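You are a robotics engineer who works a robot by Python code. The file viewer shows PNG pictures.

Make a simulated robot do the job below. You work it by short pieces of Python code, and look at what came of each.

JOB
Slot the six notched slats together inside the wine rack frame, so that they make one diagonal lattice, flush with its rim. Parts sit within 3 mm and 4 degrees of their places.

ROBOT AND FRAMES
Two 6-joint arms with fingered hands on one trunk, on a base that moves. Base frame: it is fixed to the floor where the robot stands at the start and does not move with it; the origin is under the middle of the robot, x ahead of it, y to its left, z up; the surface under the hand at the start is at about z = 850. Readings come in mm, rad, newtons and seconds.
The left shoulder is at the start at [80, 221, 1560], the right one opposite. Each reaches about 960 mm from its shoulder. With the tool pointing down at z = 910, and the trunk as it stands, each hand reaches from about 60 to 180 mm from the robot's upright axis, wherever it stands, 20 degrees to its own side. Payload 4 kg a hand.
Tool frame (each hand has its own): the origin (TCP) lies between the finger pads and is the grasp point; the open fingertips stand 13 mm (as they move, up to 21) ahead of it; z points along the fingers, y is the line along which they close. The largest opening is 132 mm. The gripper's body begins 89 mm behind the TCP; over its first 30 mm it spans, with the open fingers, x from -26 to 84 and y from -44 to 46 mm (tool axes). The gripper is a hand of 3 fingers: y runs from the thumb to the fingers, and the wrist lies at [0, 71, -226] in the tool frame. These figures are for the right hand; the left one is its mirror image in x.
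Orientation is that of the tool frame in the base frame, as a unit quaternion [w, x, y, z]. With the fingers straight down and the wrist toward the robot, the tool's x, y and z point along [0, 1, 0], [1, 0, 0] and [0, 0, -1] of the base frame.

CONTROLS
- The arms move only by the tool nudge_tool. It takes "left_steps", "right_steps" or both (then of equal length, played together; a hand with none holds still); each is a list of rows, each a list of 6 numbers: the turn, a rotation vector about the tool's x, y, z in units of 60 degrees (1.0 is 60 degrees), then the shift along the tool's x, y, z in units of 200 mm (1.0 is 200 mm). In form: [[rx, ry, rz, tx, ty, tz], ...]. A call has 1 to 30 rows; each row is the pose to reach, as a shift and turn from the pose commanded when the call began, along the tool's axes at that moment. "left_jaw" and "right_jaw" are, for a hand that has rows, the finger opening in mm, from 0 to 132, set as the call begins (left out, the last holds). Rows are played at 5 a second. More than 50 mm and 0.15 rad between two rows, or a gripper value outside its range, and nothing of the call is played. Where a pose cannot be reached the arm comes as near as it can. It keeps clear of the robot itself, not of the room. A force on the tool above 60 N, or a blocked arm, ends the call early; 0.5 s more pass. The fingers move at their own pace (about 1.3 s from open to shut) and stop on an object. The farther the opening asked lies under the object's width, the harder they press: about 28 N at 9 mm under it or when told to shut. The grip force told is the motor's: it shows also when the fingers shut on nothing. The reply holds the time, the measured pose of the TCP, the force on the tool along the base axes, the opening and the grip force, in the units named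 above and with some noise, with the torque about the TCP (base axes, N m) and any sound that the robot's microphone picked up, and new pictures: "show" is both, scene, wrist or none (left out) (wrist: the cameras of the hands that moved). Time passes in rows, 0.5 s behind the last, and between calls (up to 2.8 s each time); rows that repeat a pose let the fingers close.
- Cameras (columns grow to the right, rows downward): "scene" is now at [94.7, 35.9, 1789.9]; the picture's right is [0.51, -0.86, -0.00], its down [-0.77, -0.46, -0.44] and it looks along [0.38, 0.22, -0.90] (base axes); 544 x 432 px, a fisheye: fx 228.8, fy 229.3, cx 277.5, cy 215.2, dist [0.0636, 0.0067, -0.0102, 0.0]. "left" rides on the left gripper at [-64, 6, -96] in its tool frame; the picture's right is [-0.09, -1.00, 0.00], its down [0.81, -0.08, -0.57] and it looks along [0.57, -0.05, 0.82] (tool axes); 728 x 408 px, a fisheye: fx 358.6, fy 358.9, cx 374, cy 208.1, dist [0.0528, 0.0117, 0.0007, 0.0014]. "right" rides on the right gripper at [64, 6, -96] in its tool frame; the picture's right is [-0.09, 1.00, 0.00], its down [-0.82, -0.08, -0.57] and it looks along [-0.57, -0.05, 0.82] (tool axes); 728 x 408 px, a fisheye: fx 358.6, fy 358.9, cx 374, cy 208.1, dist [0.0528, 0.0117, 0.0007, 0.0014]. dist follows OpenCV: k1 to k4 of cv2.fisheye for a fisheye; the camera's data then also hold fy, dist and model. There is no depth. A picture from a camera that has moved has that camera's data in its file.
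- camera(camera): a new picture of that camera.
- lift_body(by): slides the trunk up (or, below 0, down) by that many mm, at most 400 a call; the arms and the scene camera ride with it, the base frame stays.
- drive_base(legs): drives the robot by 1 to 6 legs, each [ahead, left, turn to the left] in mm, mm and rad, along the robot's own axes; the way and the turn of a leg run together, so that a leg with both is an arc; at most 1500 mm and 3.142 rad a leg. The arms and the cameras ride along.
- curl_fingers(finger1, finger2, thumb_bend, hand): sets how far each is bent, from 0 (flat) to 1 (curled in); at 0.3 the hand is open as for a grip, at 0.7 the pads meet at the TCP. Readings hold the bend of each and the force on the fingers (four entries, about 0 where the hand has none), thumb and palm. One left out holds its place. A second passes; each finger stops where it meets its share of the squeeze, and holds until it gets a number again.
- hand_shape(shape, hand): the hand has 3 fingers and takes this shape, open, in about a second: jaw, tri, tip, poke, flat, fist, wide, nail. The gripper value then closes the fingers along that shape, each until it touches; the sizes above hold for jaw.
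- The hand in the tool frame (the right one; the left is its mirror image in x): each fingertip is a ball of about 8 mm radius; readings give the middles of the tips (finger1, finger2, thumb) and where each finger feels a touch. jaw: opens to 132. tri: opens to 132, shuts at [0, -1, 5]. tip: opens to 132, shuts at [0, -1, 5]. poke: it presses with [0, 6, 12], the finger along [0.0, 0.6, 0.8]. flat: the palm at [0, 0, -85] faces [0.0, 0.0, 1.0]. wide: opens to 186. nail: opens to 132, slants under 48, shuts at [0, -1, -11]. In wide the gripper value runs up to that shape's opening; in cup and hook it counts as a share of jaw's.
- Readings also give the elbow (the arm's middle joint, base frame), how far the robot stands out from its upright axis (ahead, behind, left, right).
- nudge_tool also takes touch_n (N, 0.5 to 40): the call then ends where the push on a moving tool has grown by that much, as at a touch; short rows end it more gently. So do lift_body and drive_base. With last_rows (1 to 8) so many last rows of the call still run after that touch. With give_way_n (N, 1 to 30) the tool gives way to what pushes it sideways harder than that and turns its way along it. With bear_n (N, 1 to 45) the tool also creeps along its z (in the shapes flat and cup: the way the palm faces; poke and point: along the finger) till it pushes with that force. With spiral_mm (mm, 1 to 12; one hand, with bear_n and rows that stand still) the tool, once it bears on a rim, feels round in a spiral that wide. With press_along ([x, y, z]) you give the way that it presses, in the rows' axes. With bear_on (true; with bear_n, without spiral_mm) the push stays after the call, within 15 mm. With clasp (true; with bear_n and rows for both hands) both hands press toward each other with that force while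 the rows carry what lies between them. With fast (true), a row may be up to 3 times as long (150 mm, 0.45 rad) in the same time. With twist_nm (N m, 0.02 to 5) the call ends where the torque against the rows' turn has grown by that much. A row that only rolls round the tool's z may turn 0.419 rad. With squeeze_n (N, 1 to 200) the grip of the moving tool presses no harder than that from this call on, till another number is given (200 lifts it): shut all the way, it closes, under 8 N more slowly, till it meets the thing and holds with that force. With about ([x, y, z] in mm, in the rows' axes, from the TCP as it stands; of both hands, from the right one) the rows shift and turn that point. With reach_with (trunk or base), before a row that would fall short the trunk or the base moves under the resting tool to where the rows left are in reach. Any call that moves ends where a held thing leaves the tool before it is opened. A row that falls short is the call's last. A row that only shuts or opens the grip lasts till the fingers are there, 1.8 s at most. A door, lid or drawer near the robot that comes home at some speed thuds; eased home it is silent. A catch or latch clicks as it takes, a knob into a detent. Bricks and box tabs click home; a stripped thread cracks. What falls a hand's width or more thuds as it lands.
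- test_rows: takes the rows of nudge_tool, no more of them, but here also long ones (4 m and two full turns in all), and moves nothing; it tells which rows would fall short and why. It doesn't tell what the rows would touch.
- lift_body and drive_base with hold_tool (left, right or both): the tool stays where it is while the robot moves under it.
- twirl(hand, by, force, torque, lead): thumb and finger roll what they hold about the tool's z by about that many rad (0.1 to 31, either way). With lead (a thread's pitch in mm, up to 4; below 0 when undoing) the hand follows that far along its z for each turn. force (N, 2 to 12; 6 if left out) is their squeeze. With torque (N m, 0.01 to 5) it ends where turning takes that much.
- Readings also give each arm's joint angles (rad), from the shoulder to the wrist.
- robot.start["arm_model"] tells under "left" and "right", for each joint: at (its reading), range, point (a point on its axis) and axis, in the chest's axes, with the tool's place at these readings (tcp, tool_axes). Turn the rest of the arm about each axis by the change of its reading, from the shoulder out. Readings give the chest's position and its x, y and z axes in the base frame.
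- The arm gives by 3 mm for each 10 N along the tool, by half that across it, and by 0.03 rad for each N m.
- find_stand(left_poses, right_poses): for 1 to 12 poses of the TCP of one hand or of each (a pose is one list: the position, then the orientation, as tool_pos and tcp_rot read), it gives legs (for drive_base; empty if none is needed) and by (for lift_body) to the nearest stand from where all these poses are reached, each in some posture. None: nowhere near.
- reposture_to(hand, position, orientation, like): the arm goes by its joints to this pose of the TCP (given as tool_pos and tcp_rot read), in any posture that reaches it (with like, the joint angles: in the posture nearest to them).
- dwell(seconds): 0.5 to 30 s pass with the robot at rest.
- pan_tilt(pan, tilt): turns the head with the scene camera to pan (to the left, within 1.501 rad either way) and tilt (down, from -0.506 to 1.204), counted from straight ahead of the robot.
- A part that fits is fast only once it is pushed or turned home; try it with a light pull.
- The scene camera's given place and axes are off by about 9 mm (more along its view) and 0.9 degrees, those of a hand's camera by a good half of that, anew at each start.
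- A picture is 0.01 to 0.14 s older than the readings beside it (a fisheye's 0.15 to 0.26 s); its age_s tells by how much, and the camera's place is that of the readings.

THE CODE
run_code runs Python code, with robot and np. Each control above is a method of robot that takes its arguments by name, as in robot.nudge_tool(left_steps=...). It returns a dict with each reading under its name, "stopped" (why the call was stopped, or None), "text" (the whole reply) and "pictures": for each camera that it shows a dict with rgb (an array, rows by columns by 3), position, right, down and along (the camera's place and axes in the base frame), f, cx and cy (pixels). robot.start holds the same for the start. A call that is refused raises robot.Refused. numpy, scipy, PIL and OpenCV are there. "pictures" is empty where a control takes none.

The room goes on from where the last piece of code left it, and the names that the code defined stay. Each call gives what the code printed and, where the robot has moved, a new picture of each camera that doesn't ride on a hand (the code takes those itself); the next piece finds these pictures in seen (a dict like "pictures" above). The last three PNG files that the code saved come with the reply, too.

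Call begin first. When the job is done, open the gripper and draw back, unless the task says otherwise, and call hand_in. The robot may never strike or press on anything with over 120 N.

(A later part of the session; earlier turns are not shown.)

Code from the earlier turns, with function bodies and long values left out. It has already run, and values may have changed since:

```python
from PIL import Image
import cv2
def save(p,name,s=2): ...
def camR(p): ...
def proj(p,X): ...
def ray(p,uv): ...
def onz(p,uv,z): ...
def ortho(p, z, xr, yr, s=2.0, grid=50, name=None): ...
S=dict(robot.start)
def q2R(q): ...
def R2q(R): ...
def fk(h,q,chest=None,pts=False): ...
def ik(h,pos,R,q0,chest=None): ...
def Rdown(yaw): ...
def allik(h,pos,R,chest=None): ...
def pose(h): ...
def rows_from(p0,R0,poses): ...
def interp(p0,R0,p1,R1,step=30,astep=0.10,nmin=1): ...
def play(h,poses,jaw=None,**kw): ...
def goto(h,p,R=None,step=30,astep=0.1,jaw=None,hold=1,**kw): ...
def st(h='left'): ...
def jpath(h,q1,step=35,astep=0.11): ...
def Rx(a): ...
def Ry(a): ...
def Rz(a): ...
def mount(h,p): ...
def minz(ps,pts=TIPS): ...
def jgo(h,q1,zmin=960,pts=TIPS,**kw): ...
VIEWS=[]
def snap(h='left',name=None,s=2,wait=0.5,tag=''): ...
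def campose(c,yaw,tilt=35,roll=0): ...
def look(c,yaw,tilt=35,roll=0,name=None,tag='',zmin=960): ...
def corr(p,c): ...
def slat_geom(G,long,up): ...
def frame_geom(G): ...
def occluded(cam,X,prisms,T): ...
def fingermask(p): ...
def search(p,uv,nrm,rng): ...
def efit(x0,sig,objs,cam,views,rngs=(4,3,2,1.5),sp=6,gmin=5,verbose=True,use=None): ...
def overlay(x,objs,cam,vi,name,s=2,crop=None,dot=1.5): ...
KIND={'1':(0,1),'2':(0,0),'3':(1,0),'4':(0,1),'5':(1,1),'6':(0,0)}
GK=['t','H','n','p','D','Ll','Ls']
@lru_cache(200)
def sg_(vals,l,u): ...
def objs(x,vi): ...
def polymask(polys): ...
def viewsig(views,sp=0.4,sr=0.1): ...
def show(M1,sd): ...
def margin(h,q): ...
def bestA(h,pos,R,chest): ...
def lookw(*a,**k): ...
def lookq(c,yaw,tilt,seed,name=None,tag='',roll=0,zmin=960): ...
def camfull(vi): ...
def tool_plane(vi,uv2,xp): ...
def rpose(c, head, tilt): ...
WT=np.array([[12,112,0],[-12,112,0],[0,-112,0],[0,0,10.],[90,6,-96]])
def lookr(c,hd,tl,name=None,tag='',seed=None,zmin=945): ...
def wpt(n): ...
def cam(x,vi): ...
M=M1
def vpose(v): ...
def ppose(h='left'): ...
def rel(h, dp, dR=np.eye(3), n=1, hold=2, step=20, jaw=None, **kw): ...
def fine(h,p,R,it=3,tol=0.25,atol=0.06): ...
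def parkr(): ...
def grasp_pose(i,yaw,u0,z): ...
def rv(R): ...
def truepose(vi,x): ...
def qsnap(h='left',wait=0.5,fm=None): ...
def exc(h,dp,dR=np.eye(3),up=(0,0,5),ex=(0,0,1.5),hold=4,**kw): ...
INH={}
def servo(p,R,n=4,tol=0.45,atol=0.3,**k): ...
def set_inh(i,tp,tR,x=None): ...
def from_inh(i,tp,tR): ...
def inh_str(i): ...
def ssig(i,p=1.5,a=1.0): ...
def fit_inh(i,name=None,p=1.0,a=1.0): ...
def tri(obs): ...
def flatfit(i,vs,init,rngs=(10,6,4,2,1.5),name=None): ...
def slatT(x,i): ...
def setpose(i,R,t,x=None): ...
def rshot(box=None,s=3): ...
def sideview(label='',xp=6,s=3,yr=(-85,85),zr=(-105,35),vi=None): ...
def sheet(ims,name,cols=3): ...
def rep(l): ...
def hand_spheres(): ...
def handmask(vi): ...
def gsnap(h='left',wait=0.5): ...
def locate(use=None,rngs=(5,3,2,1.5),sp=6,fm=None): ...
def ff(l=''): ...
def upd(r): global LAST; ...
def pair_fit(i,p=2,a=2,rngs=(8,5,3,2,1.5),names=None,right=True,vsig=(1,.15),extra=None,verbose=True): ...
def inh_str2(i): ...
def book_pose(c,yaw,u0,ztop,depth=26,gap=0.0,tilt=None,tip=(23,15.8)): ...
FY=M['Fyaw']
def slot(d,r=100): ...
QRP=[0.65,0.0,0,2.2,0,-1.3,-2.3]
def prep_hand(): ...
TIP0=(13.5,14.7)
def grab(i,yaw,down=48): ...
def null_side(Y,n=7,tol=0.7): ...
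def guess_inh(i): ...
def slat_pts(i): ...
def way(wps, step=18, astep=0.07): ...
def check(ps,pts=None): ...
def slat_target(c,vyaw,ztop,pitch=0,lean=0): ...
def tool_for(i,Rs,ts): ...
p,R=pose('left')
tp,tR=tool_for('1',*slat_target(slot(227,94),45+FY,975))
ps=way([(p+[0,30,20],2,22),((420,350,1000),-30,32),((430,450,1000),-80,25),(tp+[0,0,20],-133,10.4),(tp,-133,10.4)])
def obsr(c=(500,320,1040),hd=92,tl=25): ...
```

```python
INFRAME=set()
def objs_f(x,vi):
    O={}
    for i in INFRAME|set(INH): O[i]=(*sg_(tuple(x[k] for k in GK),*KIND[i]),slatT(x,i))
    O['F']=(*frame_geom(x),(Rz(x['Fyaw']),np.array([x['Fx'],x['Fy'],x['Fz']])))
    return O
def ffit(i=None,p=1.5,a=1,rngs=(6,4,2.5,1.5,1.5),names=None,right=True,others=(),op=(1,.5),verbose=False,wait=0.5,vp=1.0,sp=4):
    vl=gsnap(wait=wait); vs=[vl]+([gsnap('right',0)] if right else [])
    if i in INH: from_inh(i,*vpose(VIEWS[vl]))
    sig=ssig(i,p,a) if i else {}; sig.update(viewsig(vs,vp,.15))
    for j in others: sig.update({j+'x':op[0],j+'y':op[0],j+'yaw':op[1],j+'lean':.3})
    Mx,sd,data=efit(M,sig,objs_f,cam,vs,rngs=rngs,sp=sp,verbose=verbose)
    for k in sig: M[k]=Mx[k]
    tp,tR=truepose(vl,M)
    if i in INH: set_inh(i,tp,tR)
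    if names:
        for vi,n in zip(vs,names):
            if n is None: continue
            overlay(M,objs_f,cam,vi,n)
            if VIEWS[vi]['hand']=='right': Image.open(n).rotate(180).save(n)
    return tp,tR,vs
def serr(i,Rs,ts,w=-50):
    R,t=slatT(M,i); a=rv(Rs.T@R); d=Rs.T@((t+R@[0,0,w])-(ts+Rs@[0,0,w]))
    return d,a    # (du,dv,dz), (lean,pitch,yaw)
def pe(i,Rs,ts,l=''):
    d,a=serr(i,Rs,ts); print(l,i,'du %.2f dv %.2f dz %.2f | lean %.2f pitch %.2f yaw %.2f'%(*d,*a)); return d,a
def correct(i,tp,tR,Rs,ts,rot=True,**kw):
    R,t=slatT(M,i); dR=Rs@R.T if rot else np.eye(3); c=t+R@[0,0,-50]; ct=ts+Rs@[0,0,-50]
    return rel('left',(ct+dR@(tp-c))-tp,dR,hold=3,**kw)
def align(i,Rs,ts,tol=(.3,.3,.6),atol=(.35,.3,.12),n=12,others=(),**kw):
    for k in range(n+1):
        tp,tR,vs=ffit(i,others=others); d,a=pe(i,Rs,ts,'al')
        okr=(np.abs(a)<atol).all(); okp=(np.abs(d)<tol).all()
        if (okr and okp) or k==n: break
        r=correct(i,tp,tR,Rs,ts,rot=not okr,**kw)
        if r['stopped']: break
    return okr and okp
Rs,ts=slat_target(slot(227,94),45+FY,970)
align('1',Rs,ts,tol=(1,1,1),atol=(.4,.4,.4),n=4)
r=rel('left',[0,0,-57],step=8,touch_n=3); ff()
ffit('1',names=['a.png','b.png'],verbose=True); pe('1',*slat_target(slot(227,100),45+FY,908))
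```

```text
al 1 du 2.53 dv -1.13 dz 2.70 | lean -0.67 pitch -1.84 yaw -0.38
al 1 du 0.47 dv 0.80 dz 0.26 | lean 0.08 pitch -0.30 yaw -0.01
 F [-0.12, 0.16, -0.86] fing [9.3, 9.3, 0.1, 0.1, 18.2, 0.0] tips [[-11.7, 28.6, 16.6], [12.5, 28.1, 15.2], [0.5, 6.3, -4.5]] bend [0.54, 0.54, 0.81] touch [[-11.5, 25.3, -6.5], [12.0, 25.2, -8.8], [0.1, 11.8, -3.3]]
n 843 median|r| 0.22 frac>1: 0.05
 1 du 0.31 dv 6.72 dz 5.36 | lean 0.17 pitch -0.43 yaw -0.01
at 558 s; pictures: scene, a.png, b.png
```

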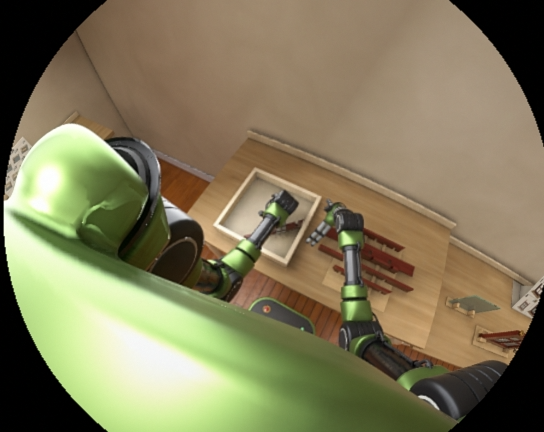

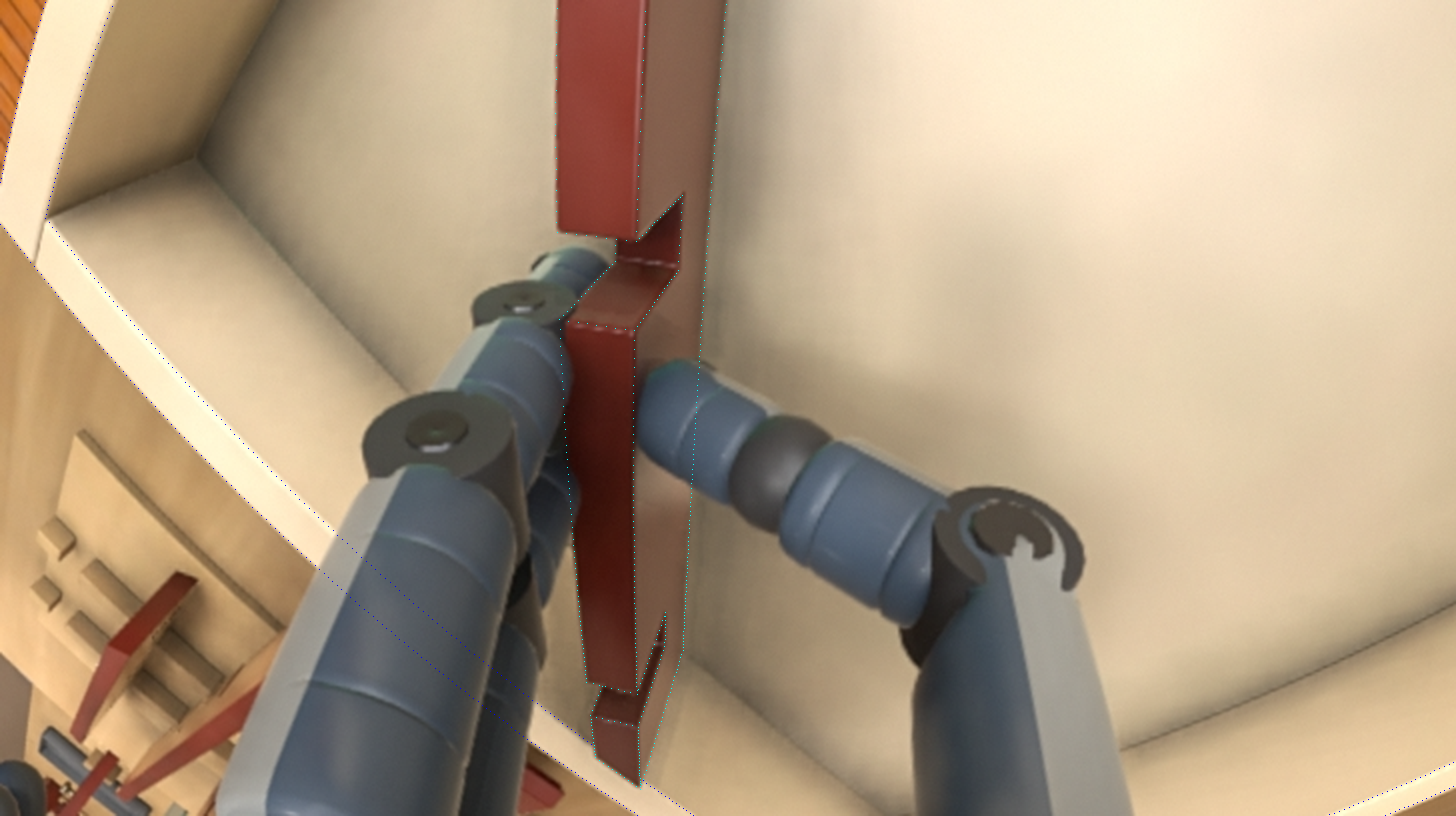

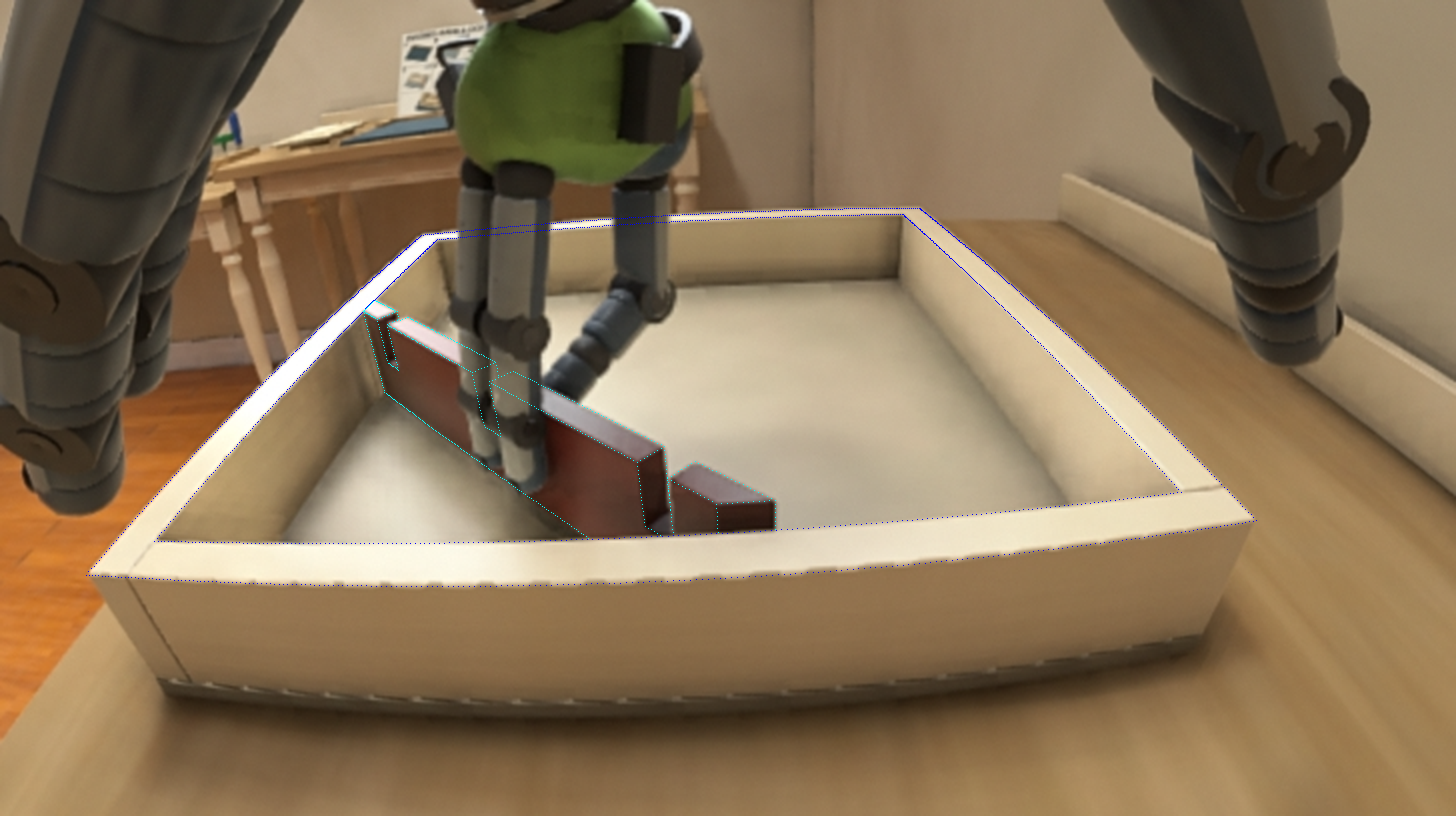

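```python
Rs,ts=slat_target(slot(227,99.5),45+FY,910.5)
align('1',Rs,ts,tol=(.5,.5,.8),atol=(.4,.5,.15),n=4,touch_n=3); ff()
Rs,ts=slat_target(slot(227,100),45+FY,908)
for k in range(5):
    tp,tR,vs=ffit('1'); d,a=pe('1',Rs,ts); 
    upd(robot.dwell(seconds=1)); F=S['left_mean force']; print(F)
    if F[2]>-0.2: break
    rel('left',Rs@[-d[0],-d[1],-1.0],hold=3)
```

```text
al 1 du 0.30 dv 6.24 dz 2.88 | lean 0.16 pitch -0.42 yaw -0.01
al 1 du -0.06 dv -0.83 dz 0.22 | lean 0.19 pitch -0.34 yaw 0.08
al 1 du 0.37 dv 0.48 dz -0.02 | lean 0.10 pitch -0.35 yaw 0.05
 F [-0.19, -0.2, -0.86] fing [9.2, 9.5, 0.0, 0.0, 18.2, 0.1] tips [[-11.7, 28.6, 16.6], [12.5, 28.1, 15.2], [0.5, 6.3, -4.5]] bend [0.54, 0.54, 0.81] touch [[-11.3, 24.9, -7.7], [12.6, 24.8, -7.7], [0.0, 12.4, -3.2]]
 1 du 0.42 dv 0.98 dz 2.51 | lean 0.15 pitch -0.36 yaw 0.04
[0.18, -0.22, -0.77]
 1 du -0.65 dv 0.12 dz 1.50 | lean 0.14 pitch -0.37 yaw 0.02
[0.35, -0.08, -0.98]
 1 du 0.17 dv -0.27 dz 0.85 | lean 0.13 pitch -0.06 yaw 0.01
[-0.2, 0.1, -0.32]
 1 du 0.14 dv -0.28 dz 0.86 | lean 0.13 pitch -0.04 yaw 0.03
[-0.32, 0.37, 2.08]
at 571 s; pictures: scene
```

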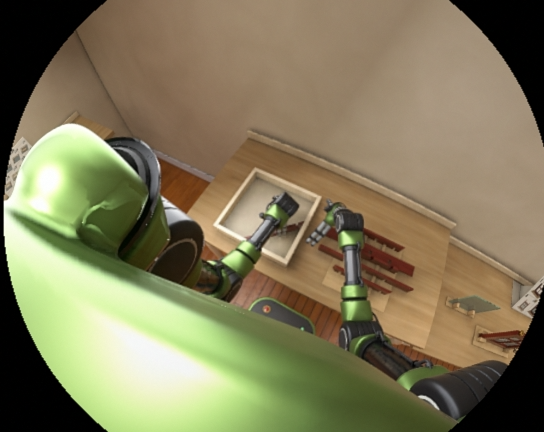

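```python
def release(i,Rs,ts,steps=None):
    b=S['left_bend'][2]
    for t in (steps or (b-0.04,b-0.09,0.64)):
        upd(robot.curl_fingers(thumb_bend=float(round(t,3)),hand='left')); ff(round(t,2))
        if i in INH: INH.pop(i); INFRAME.add(i)
        ffit(i,p=1,a=.5); pe(i,Rs,ts)
release('1',Rs,ts)
Y=Rdown(227.1)[:,1]
rel('left',Y*4,step=2); ffit('1',p=1,a=.5); pe('1',Rs,ts)
rel('left',[0,0,60],step=10,touch_n=3); ffit('1',p=1,a=.5,names=['a.png','b.png']); pe('1',Rs,ts)
```

```text
0.77 F [0.1, 0.07, 0.17] fing [0.7, 0.6, 0.0, 0.0, 1.4, 0.1] tips [[-11.7, 28.6, 16.6], [12.5, 28.1, 15.2], [-0.1, 2.5, -1.8]] bend [0.54, 0.54, 0.78] touch [[-10.4, 22.0, -8.5], [12.2, 21.4, -8.9], [-0.1, 8.1, -1.0]]
 1 du 0.41 dv 0.89 dz 1.44 | lean -0.45 pitch -0.10 yaw -0.02
0.72 F [0.09, -0.17, 0.11] fing [0.0, 0.0, 0.1, 0.0, 0.0, 0.1] tips [[-11.7, 28.6, 16.6], [12.5, 28.1, 15.2], [0.3, -6.2, 2.6]] bend [0.54, 0.54, 0.73] touch None
 1 du 0.37 dv -0.03 dz 1.04 | lean -3.54 pitch -0.03 yaw 0.02
0.64 F [-0.06, -0.42, 0.11] fing [0.0, 0.1, 0.0, 0.1, 0.1, 0.0] tips [[-11.7, 28.6, 16.6], [12.5, 28.1, 15.2], [0.4, -19.1, 4.4]] bend [0.54, 0.54, 0.64] touch None
 1 du 0.31 dv -0.44 dz 1.21 | lean -4.16 pitch -0.04 yaw -0.07
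 1 du 0.11 dv -0.83 dz 1.02 | lean -0.90 pitch 0.06 yaw -0.12
 1 du 0.21 dv -0.44 dz 0.86 | lean -0.16 pitch -0.08 yaw -0.08
at 583 s; pictures: scene, a.png, b.png
```

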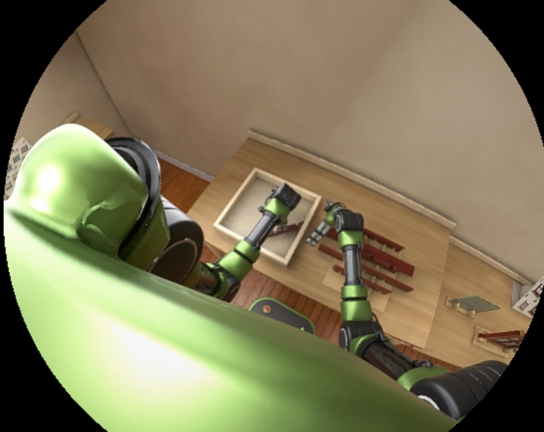

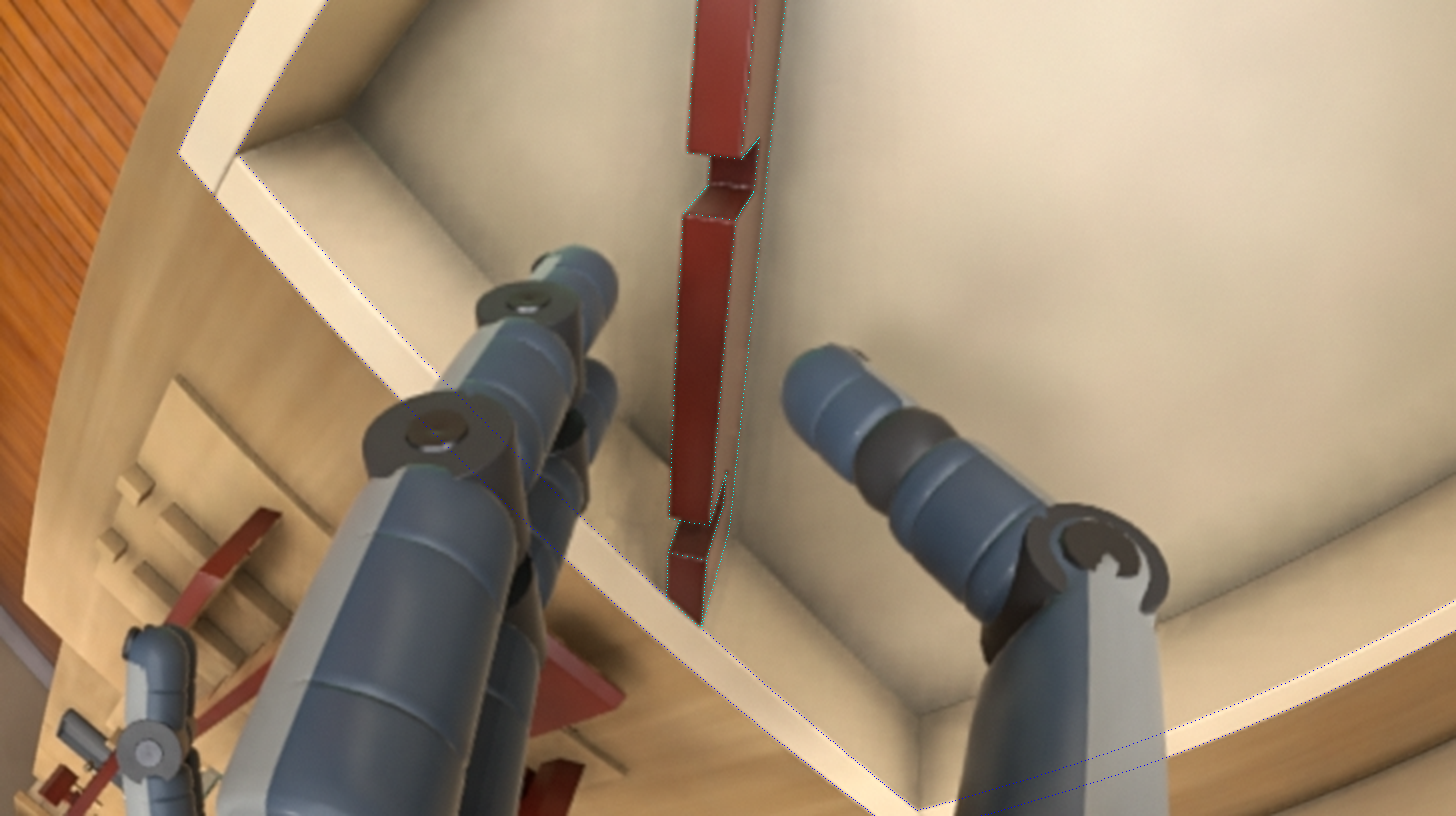

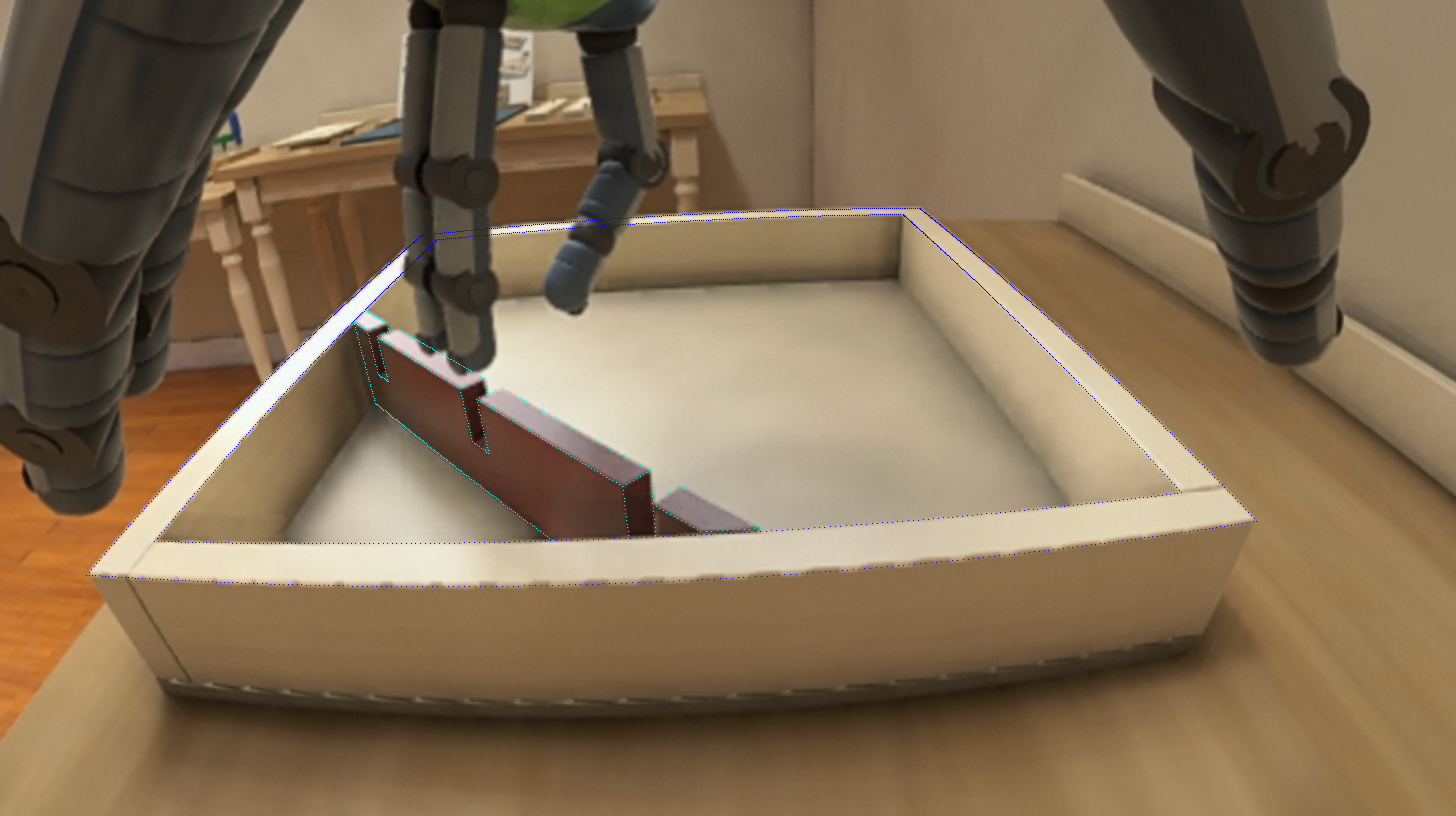

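```python
def parkr():
    jgo('right',[-0.1,0.1,0,2.0,-0.05,-1.3,-2.35],zmin=940,pts=WT); jgo('right',QRP,zmin=940,pts=WT)
parkr()
rel('left',[0,0,110]); prep_hand(); upd(robot.curl_fingers(thumb_bend=0.645,hand='left'))
upd(robot.lift_body(by=-100))
goto('left',(500,330,1000),Rdown(195)); 
gp,gR=book_pose((M['4x'],M['4y']),182.0,26,907,depth=25,gap=3,tilt=-3,tip=TIP0)
goto('left',gp+[0,0,90],gR); upd(robot.lift_body(by=-40)); goto('left',gp+[0,0,48],gR); st(); st('right'); print(S['left_fingertips'])
servo(gp+[0,0,48],gR,tol=0.6,atol=0.5)
pt,Rt,vi,Mx=locate(); overlay(Mx,objs,cam,vi,'a.png')
```

```text
[[-11.9, 9.6, 14.7], [11.2, 15.0, 15.3], [0.0, -21.9, 3.8]]
left t=603 pos [525.6  95.2 944.5] yaw -177.81 z [ 0.055  0.002 -0.998] F [-0.5, 0.3, 0.4] T [-0.03, 0.0, -0.02] open 17.5 grip 0.0 q [-0.89  0.55  0.    1.22 -0.6  -1.31 -2.19]
right t=603 pos [ 496.2 -137.3 1045.3] yaw 108.19 z [ 0.549  0.184 -0.815] F [-0.3, 0.4, 0.2] T [-0.01, -0.02, 0.01] open 186.2 grip 0.1 q [ 0.65 -0.    0.    2.2   0.   -1.3  -2.31]
[[-11.9, 9.6, 14.7], [11.2, 15.0, 15.3], [-0.2, -18.8, 3.3]]
servo [0.35 0.35 0.65] [ 0.09  0.25 -0.3 ]
at 604 s; pictures: scene, a.png
```

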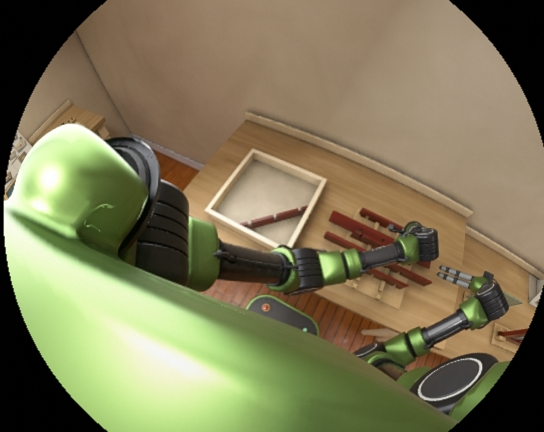

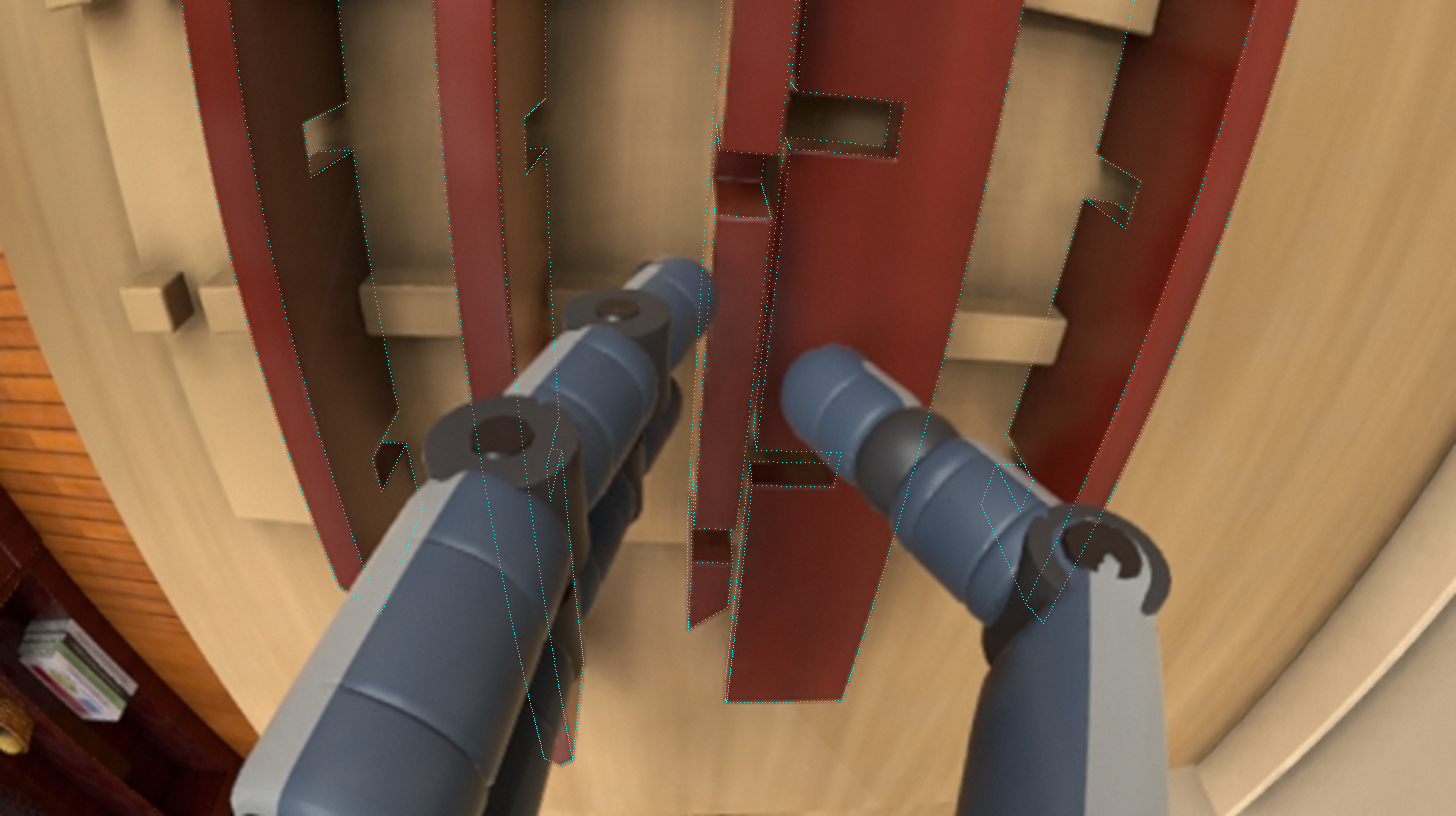

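```python
def prep_hand(tb=0.62):
    for k in range(6):
        upd(robot.hand_shape(shape='jaw',hand='left')); upd(robot.hand_shape(shape='flat',hand='left')); upd(robot.dwell(seconds=.5+0.3*k)); a=S['left_fingertips']
        upd(robot.curl_fingers(thumb_bend=tb,hand='left')); upd(robot.dwell(seconds=.5)); f=S['left_fingertips']; print(a,f)
        if abs(f[0][1]-f[1][1])<1.0 and abs(f[0][1]-13.7)<2.5: break
rel('left',[0,0,25]); prep_hand(0.645)
goto('left',gp+[0,0,48],gR); servo(gp+[0,0,48],gR,tol=0.6,atol=0.5)
```

```text
[[-12.5, 23.9, 15.4], [12.5, 24.1, 16.2], [0.1, 22.2, 1.8]] [[-12.1, 12.1, 14.5], [11.3, 11.4, 14.0], [0.0, -18.6, 4.8]]
servo [ 0.31  1.13 -1.98] [0.05 0.25 0.2 ]
servo [-0.38 -0.38  0.2 ] [0.04 0.2  0.19]
at 612 s; pictures: scene
```

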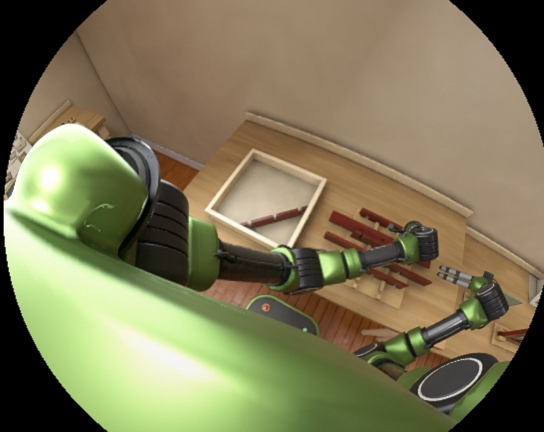

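```python
Y=Rdown(182)[:,1]
upd(robot.curl_fingers(thumb_bend=0.605,hand='left'))
rel('left',Y*1.5)
r=rel('left',[0,0,-48],step=6,touch_n=2.5); ff('down'); st()
save(VIEWS[gsnap()],'a.png')
```

```text
down F [0.05, -0.15, 0.15] fing [0.1, 0.0, 0.0, 0.0, 0.0, 0.0] tips [[-12.1, 12.1, 14.5], [11.3, 11.4, 14.0], [-0.5, -25.2, 3.8]] bend [0.63, 0.63, 0.6] touch None
left t=616 pos [524.9  96.3 897.5] yaw -178.30 z [ 0.057  0.001 -0.998] F [0.0, -0.4, 0.3] T [-0.01, 0.01, 0.0] open 25.3 grip 0.1 q [-0.89  0.54  0.    1.1  -0.62 -1.19 -2.12]
at 617 s; pictures: scene, a.png
```

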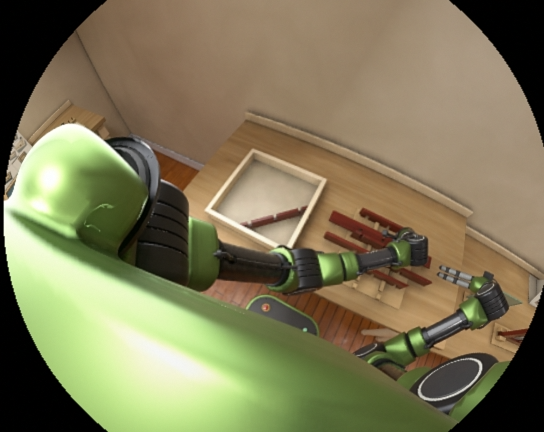

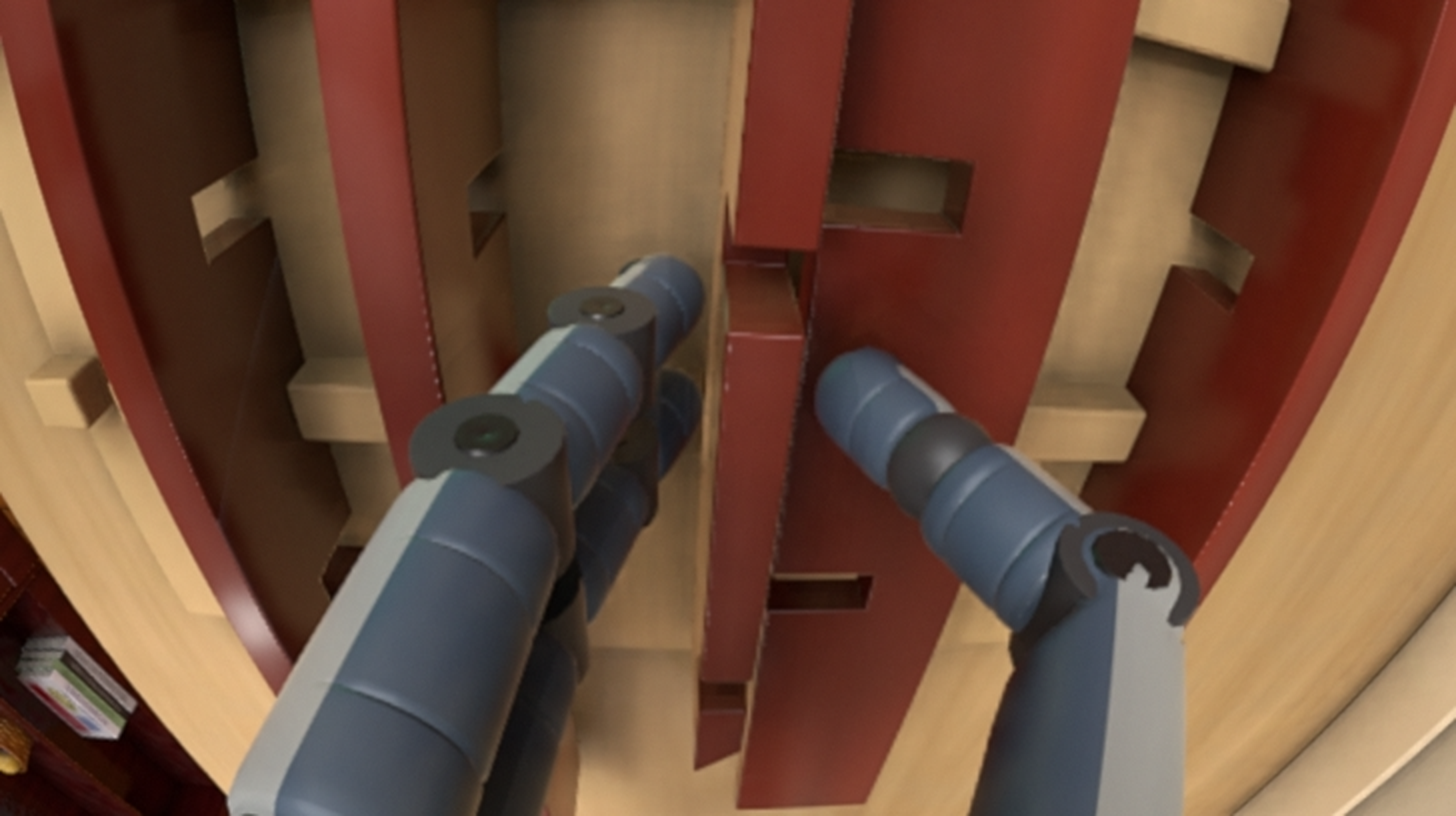

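```python
def rot_about(ptool,ax_deg,dp=(0,0,0),**kw):
    # turn about the tool's x by ax_deg round a tool-frame point
    p,R=pose('left'); c=p+R@np.array(ptool,float); dR=R@Rx(ax_deg)@R.T
    return rel('left',c+dR@(p-c)-p+np.array(dp,float),dR,n=int(np.ceil(abs(ax_deg)/2)),**kw)
rel('left',-Y*3,step=2); upd(robot.curl_fingers(thumb_bend=0.65,hand='left')); ff('.65')
rot_about((0,12,14.5),-4,touch_n=3); ff('T1')
upd(robot.curl_fingers(thumb_bend=0.68,hand='left')); ff('.68')
rot_about((0,12,14.5),-3,dp=-Y*1.5,touch_n=3); ff('T4')
upd(robot.curl_fingers(thumb_bend=0.72,hand='left')); ff('.72')
st()
```

```text
.65 F [-0.23, -0.09, 0.06] fing [0.0, 0.5, 0.0, 0.0, 0.2, 0.0] tips [[-12.1, 12.1, 14.5], [11.3, 11.4, 14.0], [0.2, -17.6, 4.2]] bend [0.63, 0.63, 0.65] touch [None, [10.5, 4.5, 15.1], None]
STOPPED: stopped in row 4 (left hand): the force on the tool changed by as much as was asked; the commanded pose now li
T1 F [-0.44, 0.06, 0.17] fing [0.0, 0.4, 0.0, 0.0, 0.4, 0.0] tips [[-12.1, 12.1, 14.5], [11.3, 11.4, 14.0], [0.5, -17.6, 3.8]] bend [0.63, 0.63, 0.65] touch [None, [11.0, 4.0, 14.9], [0.6, -18.0, 14.8]]
.68 F [0.21, 0.51, 3.38] fing [0.1, 0.4, 0.0, 0.0, 0.3, 0.0] tips [[-11.9, 12.8, 15.5], [11.7, 12.0, 14.8], [-1.1, -14.7, 3.3]] bend [0.62, 0.62, 0.66] touch [None, [10.9, 5.1, 14.2], [0.3, -6.1, 4.3]]
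STOPPED: stopped in row 2 (left hand): the held thing left the tool; the commanded pose is now the measured one
T4 F [-0.15, 0.52, 1.75] fing [0.0, 0.3, 0.0, 0.0, 0.0, 0.0] tips [[-11.5, 12.0, 14.9], [11.5, 10.6, 14.1], [0.6, -18.4, 0.7]] bend [0.63, 0.63, 0.61] touch None
.72 F [3.85, 0.18, 0.76] fing [2.5, 2.9, 0.1, 0.1, 9.7, 0.0] tips [[-12.5, 15.7, 14.9], [11.0, 15.9, 15.7], [0.3, -7.0, 3.0]] bend [0.6, 0.6, 0.72] touch [[-12.0, 9.8, 14.3], [10.8, 9.8, 13.0], [0.0, -0.7, 3.8]]
left t=628 pos [529.8  96.2 895.5] yaw -178.22 z [-0.021  0.001 -1.   ] F [5.1, 0.0, 0.1] T [0.01, -0.02, 0.0] open 13.6 grip 8.3 q [-0.86  0.59  0.    1.03 -0.55 -1.21 -2.16]
at 628 s; pictures: scene
```

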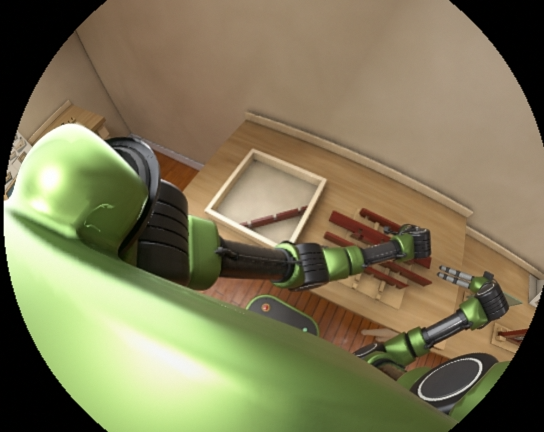

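```python
rel('left',-Y*2+[0,0,4],step=2); ff('up')
for k in range(3):
    rot_about((0,2,14.5),-3); ff('rot'); null_side(Y,tol=1.0,n=3)
st()
pt,Rt=vpose(VIEWS[gsnap()])
INH['4']=(Rx(10.3)@np.round(Rdown(182).T@Rz(92)),np.array([-26,12,-13.])); guess_inh('4')
pair_fit('4',right=False,p=2,a=3,rngs=(14,10,6,3,2,1.5),names=['a.png'])
```

```text
up F [0.28, 0.0, -1.0] fing [3.5, 4.1, 0.1, 0.0, 7.4, 0.0] tips [[-11.8, 18.1, 16.2], [11.5, 17.2, 14.9], [0.6, -4.7, 1.9]] bend [0.59, 0.6, 0.74] touch [[-12.0, 16.4, -5.5], [11.0, 14.9, -5.9], [0.0, 0.5, 3.9]]
rot F [0.95, 0.09, -1.05] fing [3.4, 4.1, 0.0, 0.0, 8.1, 0.0] tips [[-11.8, 18.1, 16.2], [11.5, 17.2, 14.9], [0.6, -4.7, 1.9]] bend [0.59, 0.6, 0.74] touch [[-11.9, 16.7, -6.9], [11.2, 16.0, -6.2], [-0.2, 0.9, 3.9]]
nulled F [1.05, 0.2, -0.94] fing [3.2, 4.0, 0.0, 0.1, 8.1, 0.0] tips [[-11.8, 18.1, 16.2], [11.5, 17.2, 14.9], [0.6, -4.7, 1.9]] bend [0.59, 0.6, 0.74] touch [[-11.7, 16.4, -6.3], [10.5, 16.0, -6.1], [0.1, 1.4, 3.7]]
rot F [1.91, -0.48, -0.62] fing [3.2, 4.1, 0.0, 0.1, 9.0, 0.0] tips [[-11.8, 18.1, 16.2], [11.5, 17.2, 14.9], [0.6, -4.7, 1.9]] bend [0.59, 0.6, 0.74] touch [[-12.3, 16.5, -4.9], [10.9, 16.1, -6.7], [-0.3, 0.6, 4.0]]
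side -0.12 nulled F [0.62, 0.04, -1.27] fing [3.5, 4.3, 0.0, 0.1, 7.9, 0.1] tips [[-11.8, 18.1, 16.2], [11.5, 17.2, 14.9], [0.6, -4.7, 1.9]] bend [0.59, 0.6, 0.74] touch [[-11.9, 16.1, -4.5], [11.0, 15.9, -6.1], [-0.1, 2.1, 2.0]]
rot F [0.88, -0.14, -0.67] fing [3.3, 4.1, 0.0, 0.0, 8.4, 0.0] tips [[-11.8, 18.1, 16.2], [11.5, 17.2, 14.9], [0.6, -4.7, 1.9]] bend [0.59, 0.6, 0.74] touch [[-11.7, 15.9, -4.8], [11.1, 16.3, -5.9], [0.3, 1.1, 4.4]]
nulled F [1.14, -0.2, -0.61] fing [3.3, 4.2, 0.0, 0.1, 8.3, 0.1] tips [[-11.8, 18.1, 16.2], [11.5, 17.2, 14.9], [0.6, -4.7, 1.9]] bend [0.59, 0.6, 0.74] touch [[-12.5, 16.5, -5.0], [11.5, 16.7, -6.0], [0.1, 1.0, 4.0]]
left t=640 pos [534.4  97.2 899.4] yaw -178.29 z [-0.172 -0.005 -0.985] F [2.5, 0.1, -0.6] T [-0.05, -0.02, 0.0] open 14.1 grip 8.5 q [-0.8   0.68  0.    0.91 -0.4  -1.24 -2.24]
n 730 median|r| 0.30 frac>1: 0.10
4 {'4x': '525.19±0.16', '4y': '121.33±0.27', '4z': '910.62±0.51', '4yaw': '182.26±0.08', '4lean': '-4.36±0.17', '4pitch': '1.99±0.22'} inhand t=[-25.6    9.9   -8.32] rot=[14.44  1.96 -0.34]
at 641 s; pictures: scene, a.png
```

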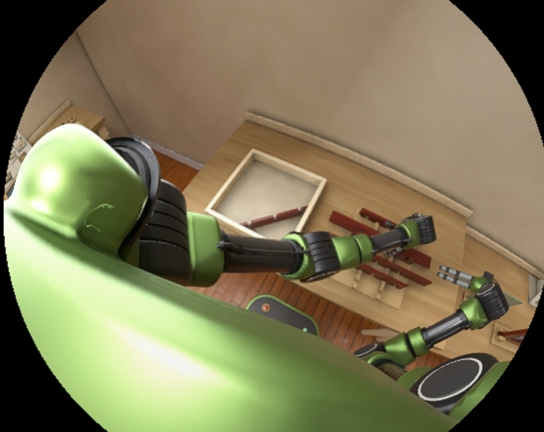

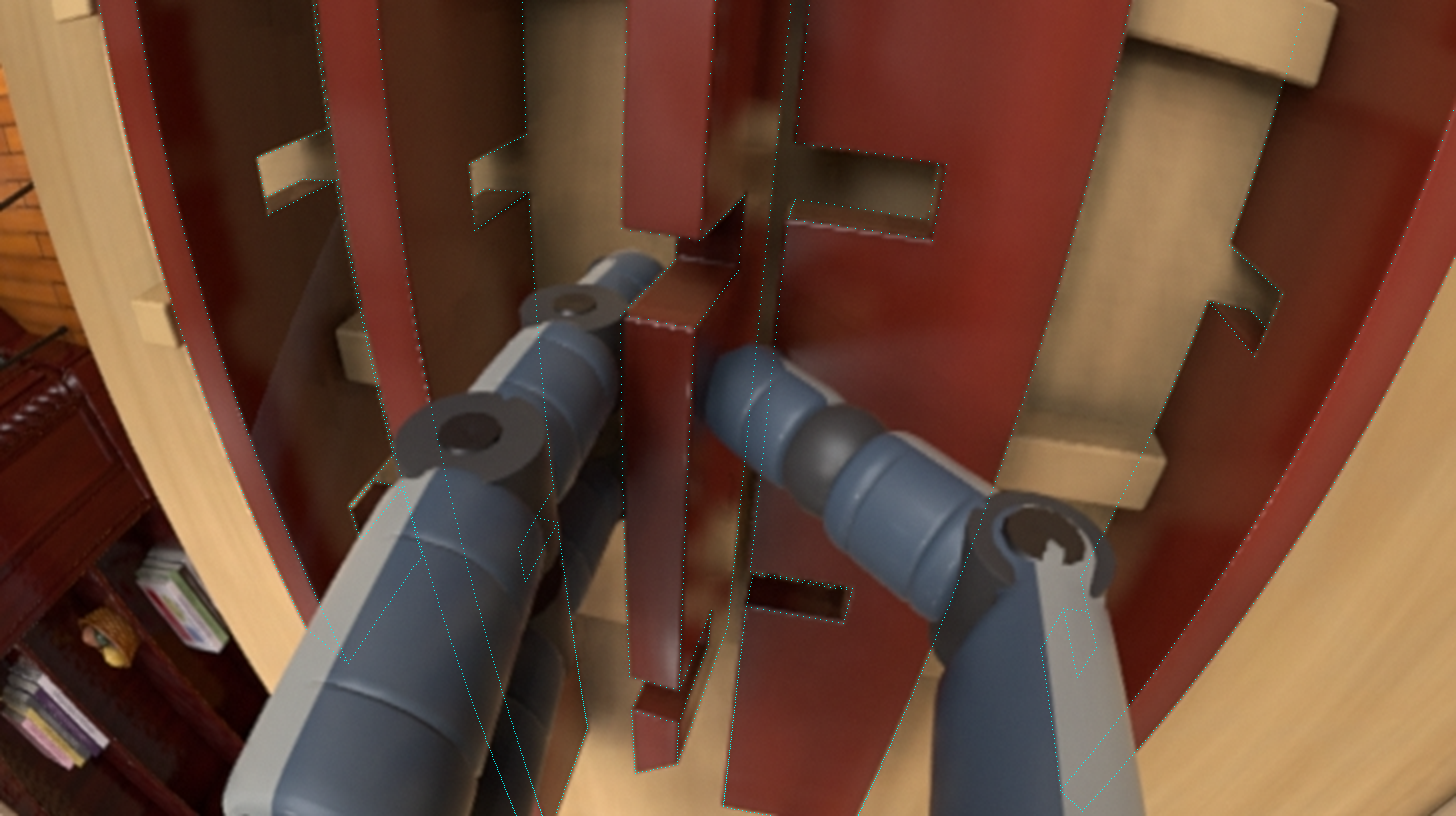

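```python
tp,tR,vs=pair_fit('4',right=False,p=1,a=1)
Rs,ts=slat_target((528.8,121),182.08,912)
correct('4',tp,tR,Rs,ts); ff(); pair_fit('4',right=False,p=1,a=1)
rel('left',[0,0,16],step=3,touch_n=3); ff('up'); pair_fit('4',right=False,p=1,a=1)
upd(robot.dwell(seconds=2)); pair_fit('4',right=False,p=1,a=1)
```

```text
n 736 median|r| 0.31 frac>1: 0.10
4 {'4x': '525.03±0.15', '4y': '120.95±0.25', '4z': '909.91±0.44', '4yaw': '182.33±0.08', '4lean': '-4.45±0.16', '4pitch': '2.24±0.20'} inhand t=[-25.23   9.98  -7.59] rot=[14.55  2.2  -0.39]
 F [0.56, -0.04, -0.76] fing [3.5, 4.2, 0.1, 0.1, 8.1, 0.1] tips [[-11.8, 18.1, 16.2], [11.5, 17.2, 14.9], [0.6, -4.7, 1.9]] bend [0.59, 0.6, 0.74] touch [[-12.2, 16.7, -5.1], [10.8, 15.8, -6.2], [0.2, 1.3, 1.9]]
n 670 median|r| 0.28 frac>1: 0.06
4 {'4x': '528.42±0.18', '4y': '120.42±0.22', '4z': '910.78±0.44', '4yaw': '182.31±0.08', '4lean': '0.27±0.16', '4pitch': '0.19±0.20'} inhand t=[-25.28  10.    -7.23] rot=[14.37  2.63 -0.42]
up F [0.38, 0.12, -1.15] fing [3.6, 4.1, 0.1, 0.0, 7.8, 0.0] tips [[-11.8, 18.1, 16.2], [11.5, 17.2, 14.9], [0.6, -4.7, 1.9]] bend [0.59, 0.6, 0.74] touch [[-11.5, 16.5, -4.6], [11.1, 16.0, -5.5], [-0.1, 0.8, 3.1]]
n 718 median|r| 0.32 frac>1: 0.09
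4 {'4x': '528.59±0.19', '4y': '119.98±0.23', '4z': '926.25±0.46', '4yaw': '182.77±0.08', '4lean': '0.90±0.15', '4pitch': '0.65±0.20'} inhand t=[-25.    10.23  -6.39] rot=[13.74  3.09 -0.85]
n 715 median|r| 0.33 frac>1: 0.09
4 {'4x': '528.44±0.19', '4y': '119.80±0.24', '4z': '925.83±0.47', '4yaw': '182.82±0.08', '4lean': '0.85±0.15', '4pitch': '0.79±0.20'} inhand t=[-24.8   10.27  -5.96] rot=[13.8   3.23 -0.89]
at 649 s; pictures: scene
```

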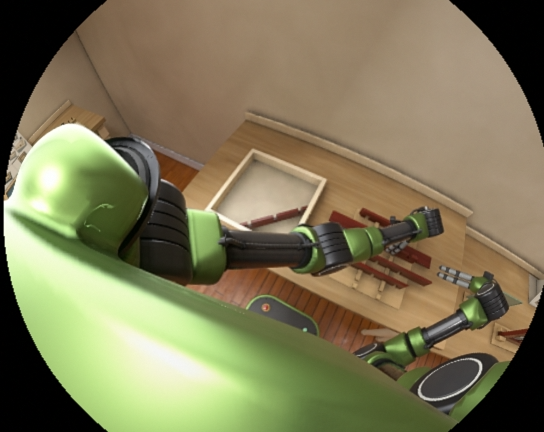

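```python
def shift(a,b,box):
    x0,y0,x1,y1=box; A=cv2.cvtColor(VIEWS[a]['rgb'],cv2.COLOR_RGB2GRAY).astype(np.float32); B=cv2.cvtColor(VIEWS[b]['rgb'],cv2.COLOR_RGB2GRAY).astype(np.float32)
    p0=np.array([[[(x0+x1)/2,(y0+y1)/2]]],np.float32)
    p1,s,e=cv2.calcOpticalFlowPyrLK(A.astype(np.uint8),B.astype(np.uint8),p0,None,winSize=(x1-x0,y1-y0)); return (p1-p0).ravel()
n=len(VIEWS)
for a in range(n-5,n-1): print(a,shift(a,a+1,(320,150,346,172)),shift(a,a+1,(322,335,342,365)))
ims=[Image.fromarray(VIEWS[k]['rgb']).crop((290,80,410,408)).resize((360,984),Image.LANCZOS) for k in range(n-4,n)]
sheet(ims,'a.png',4)
```

```text
194 [0.052 0.09 ] [0.119 0.019]
195 [ 0.876 -0.801] [-0.31   0.125]
196 [ 0.503 -0.222] [2.005 1.75 ]
197 [-0.045 -0.112] [-0.205 -0.129]
at 649 s; pictures: a.png
```

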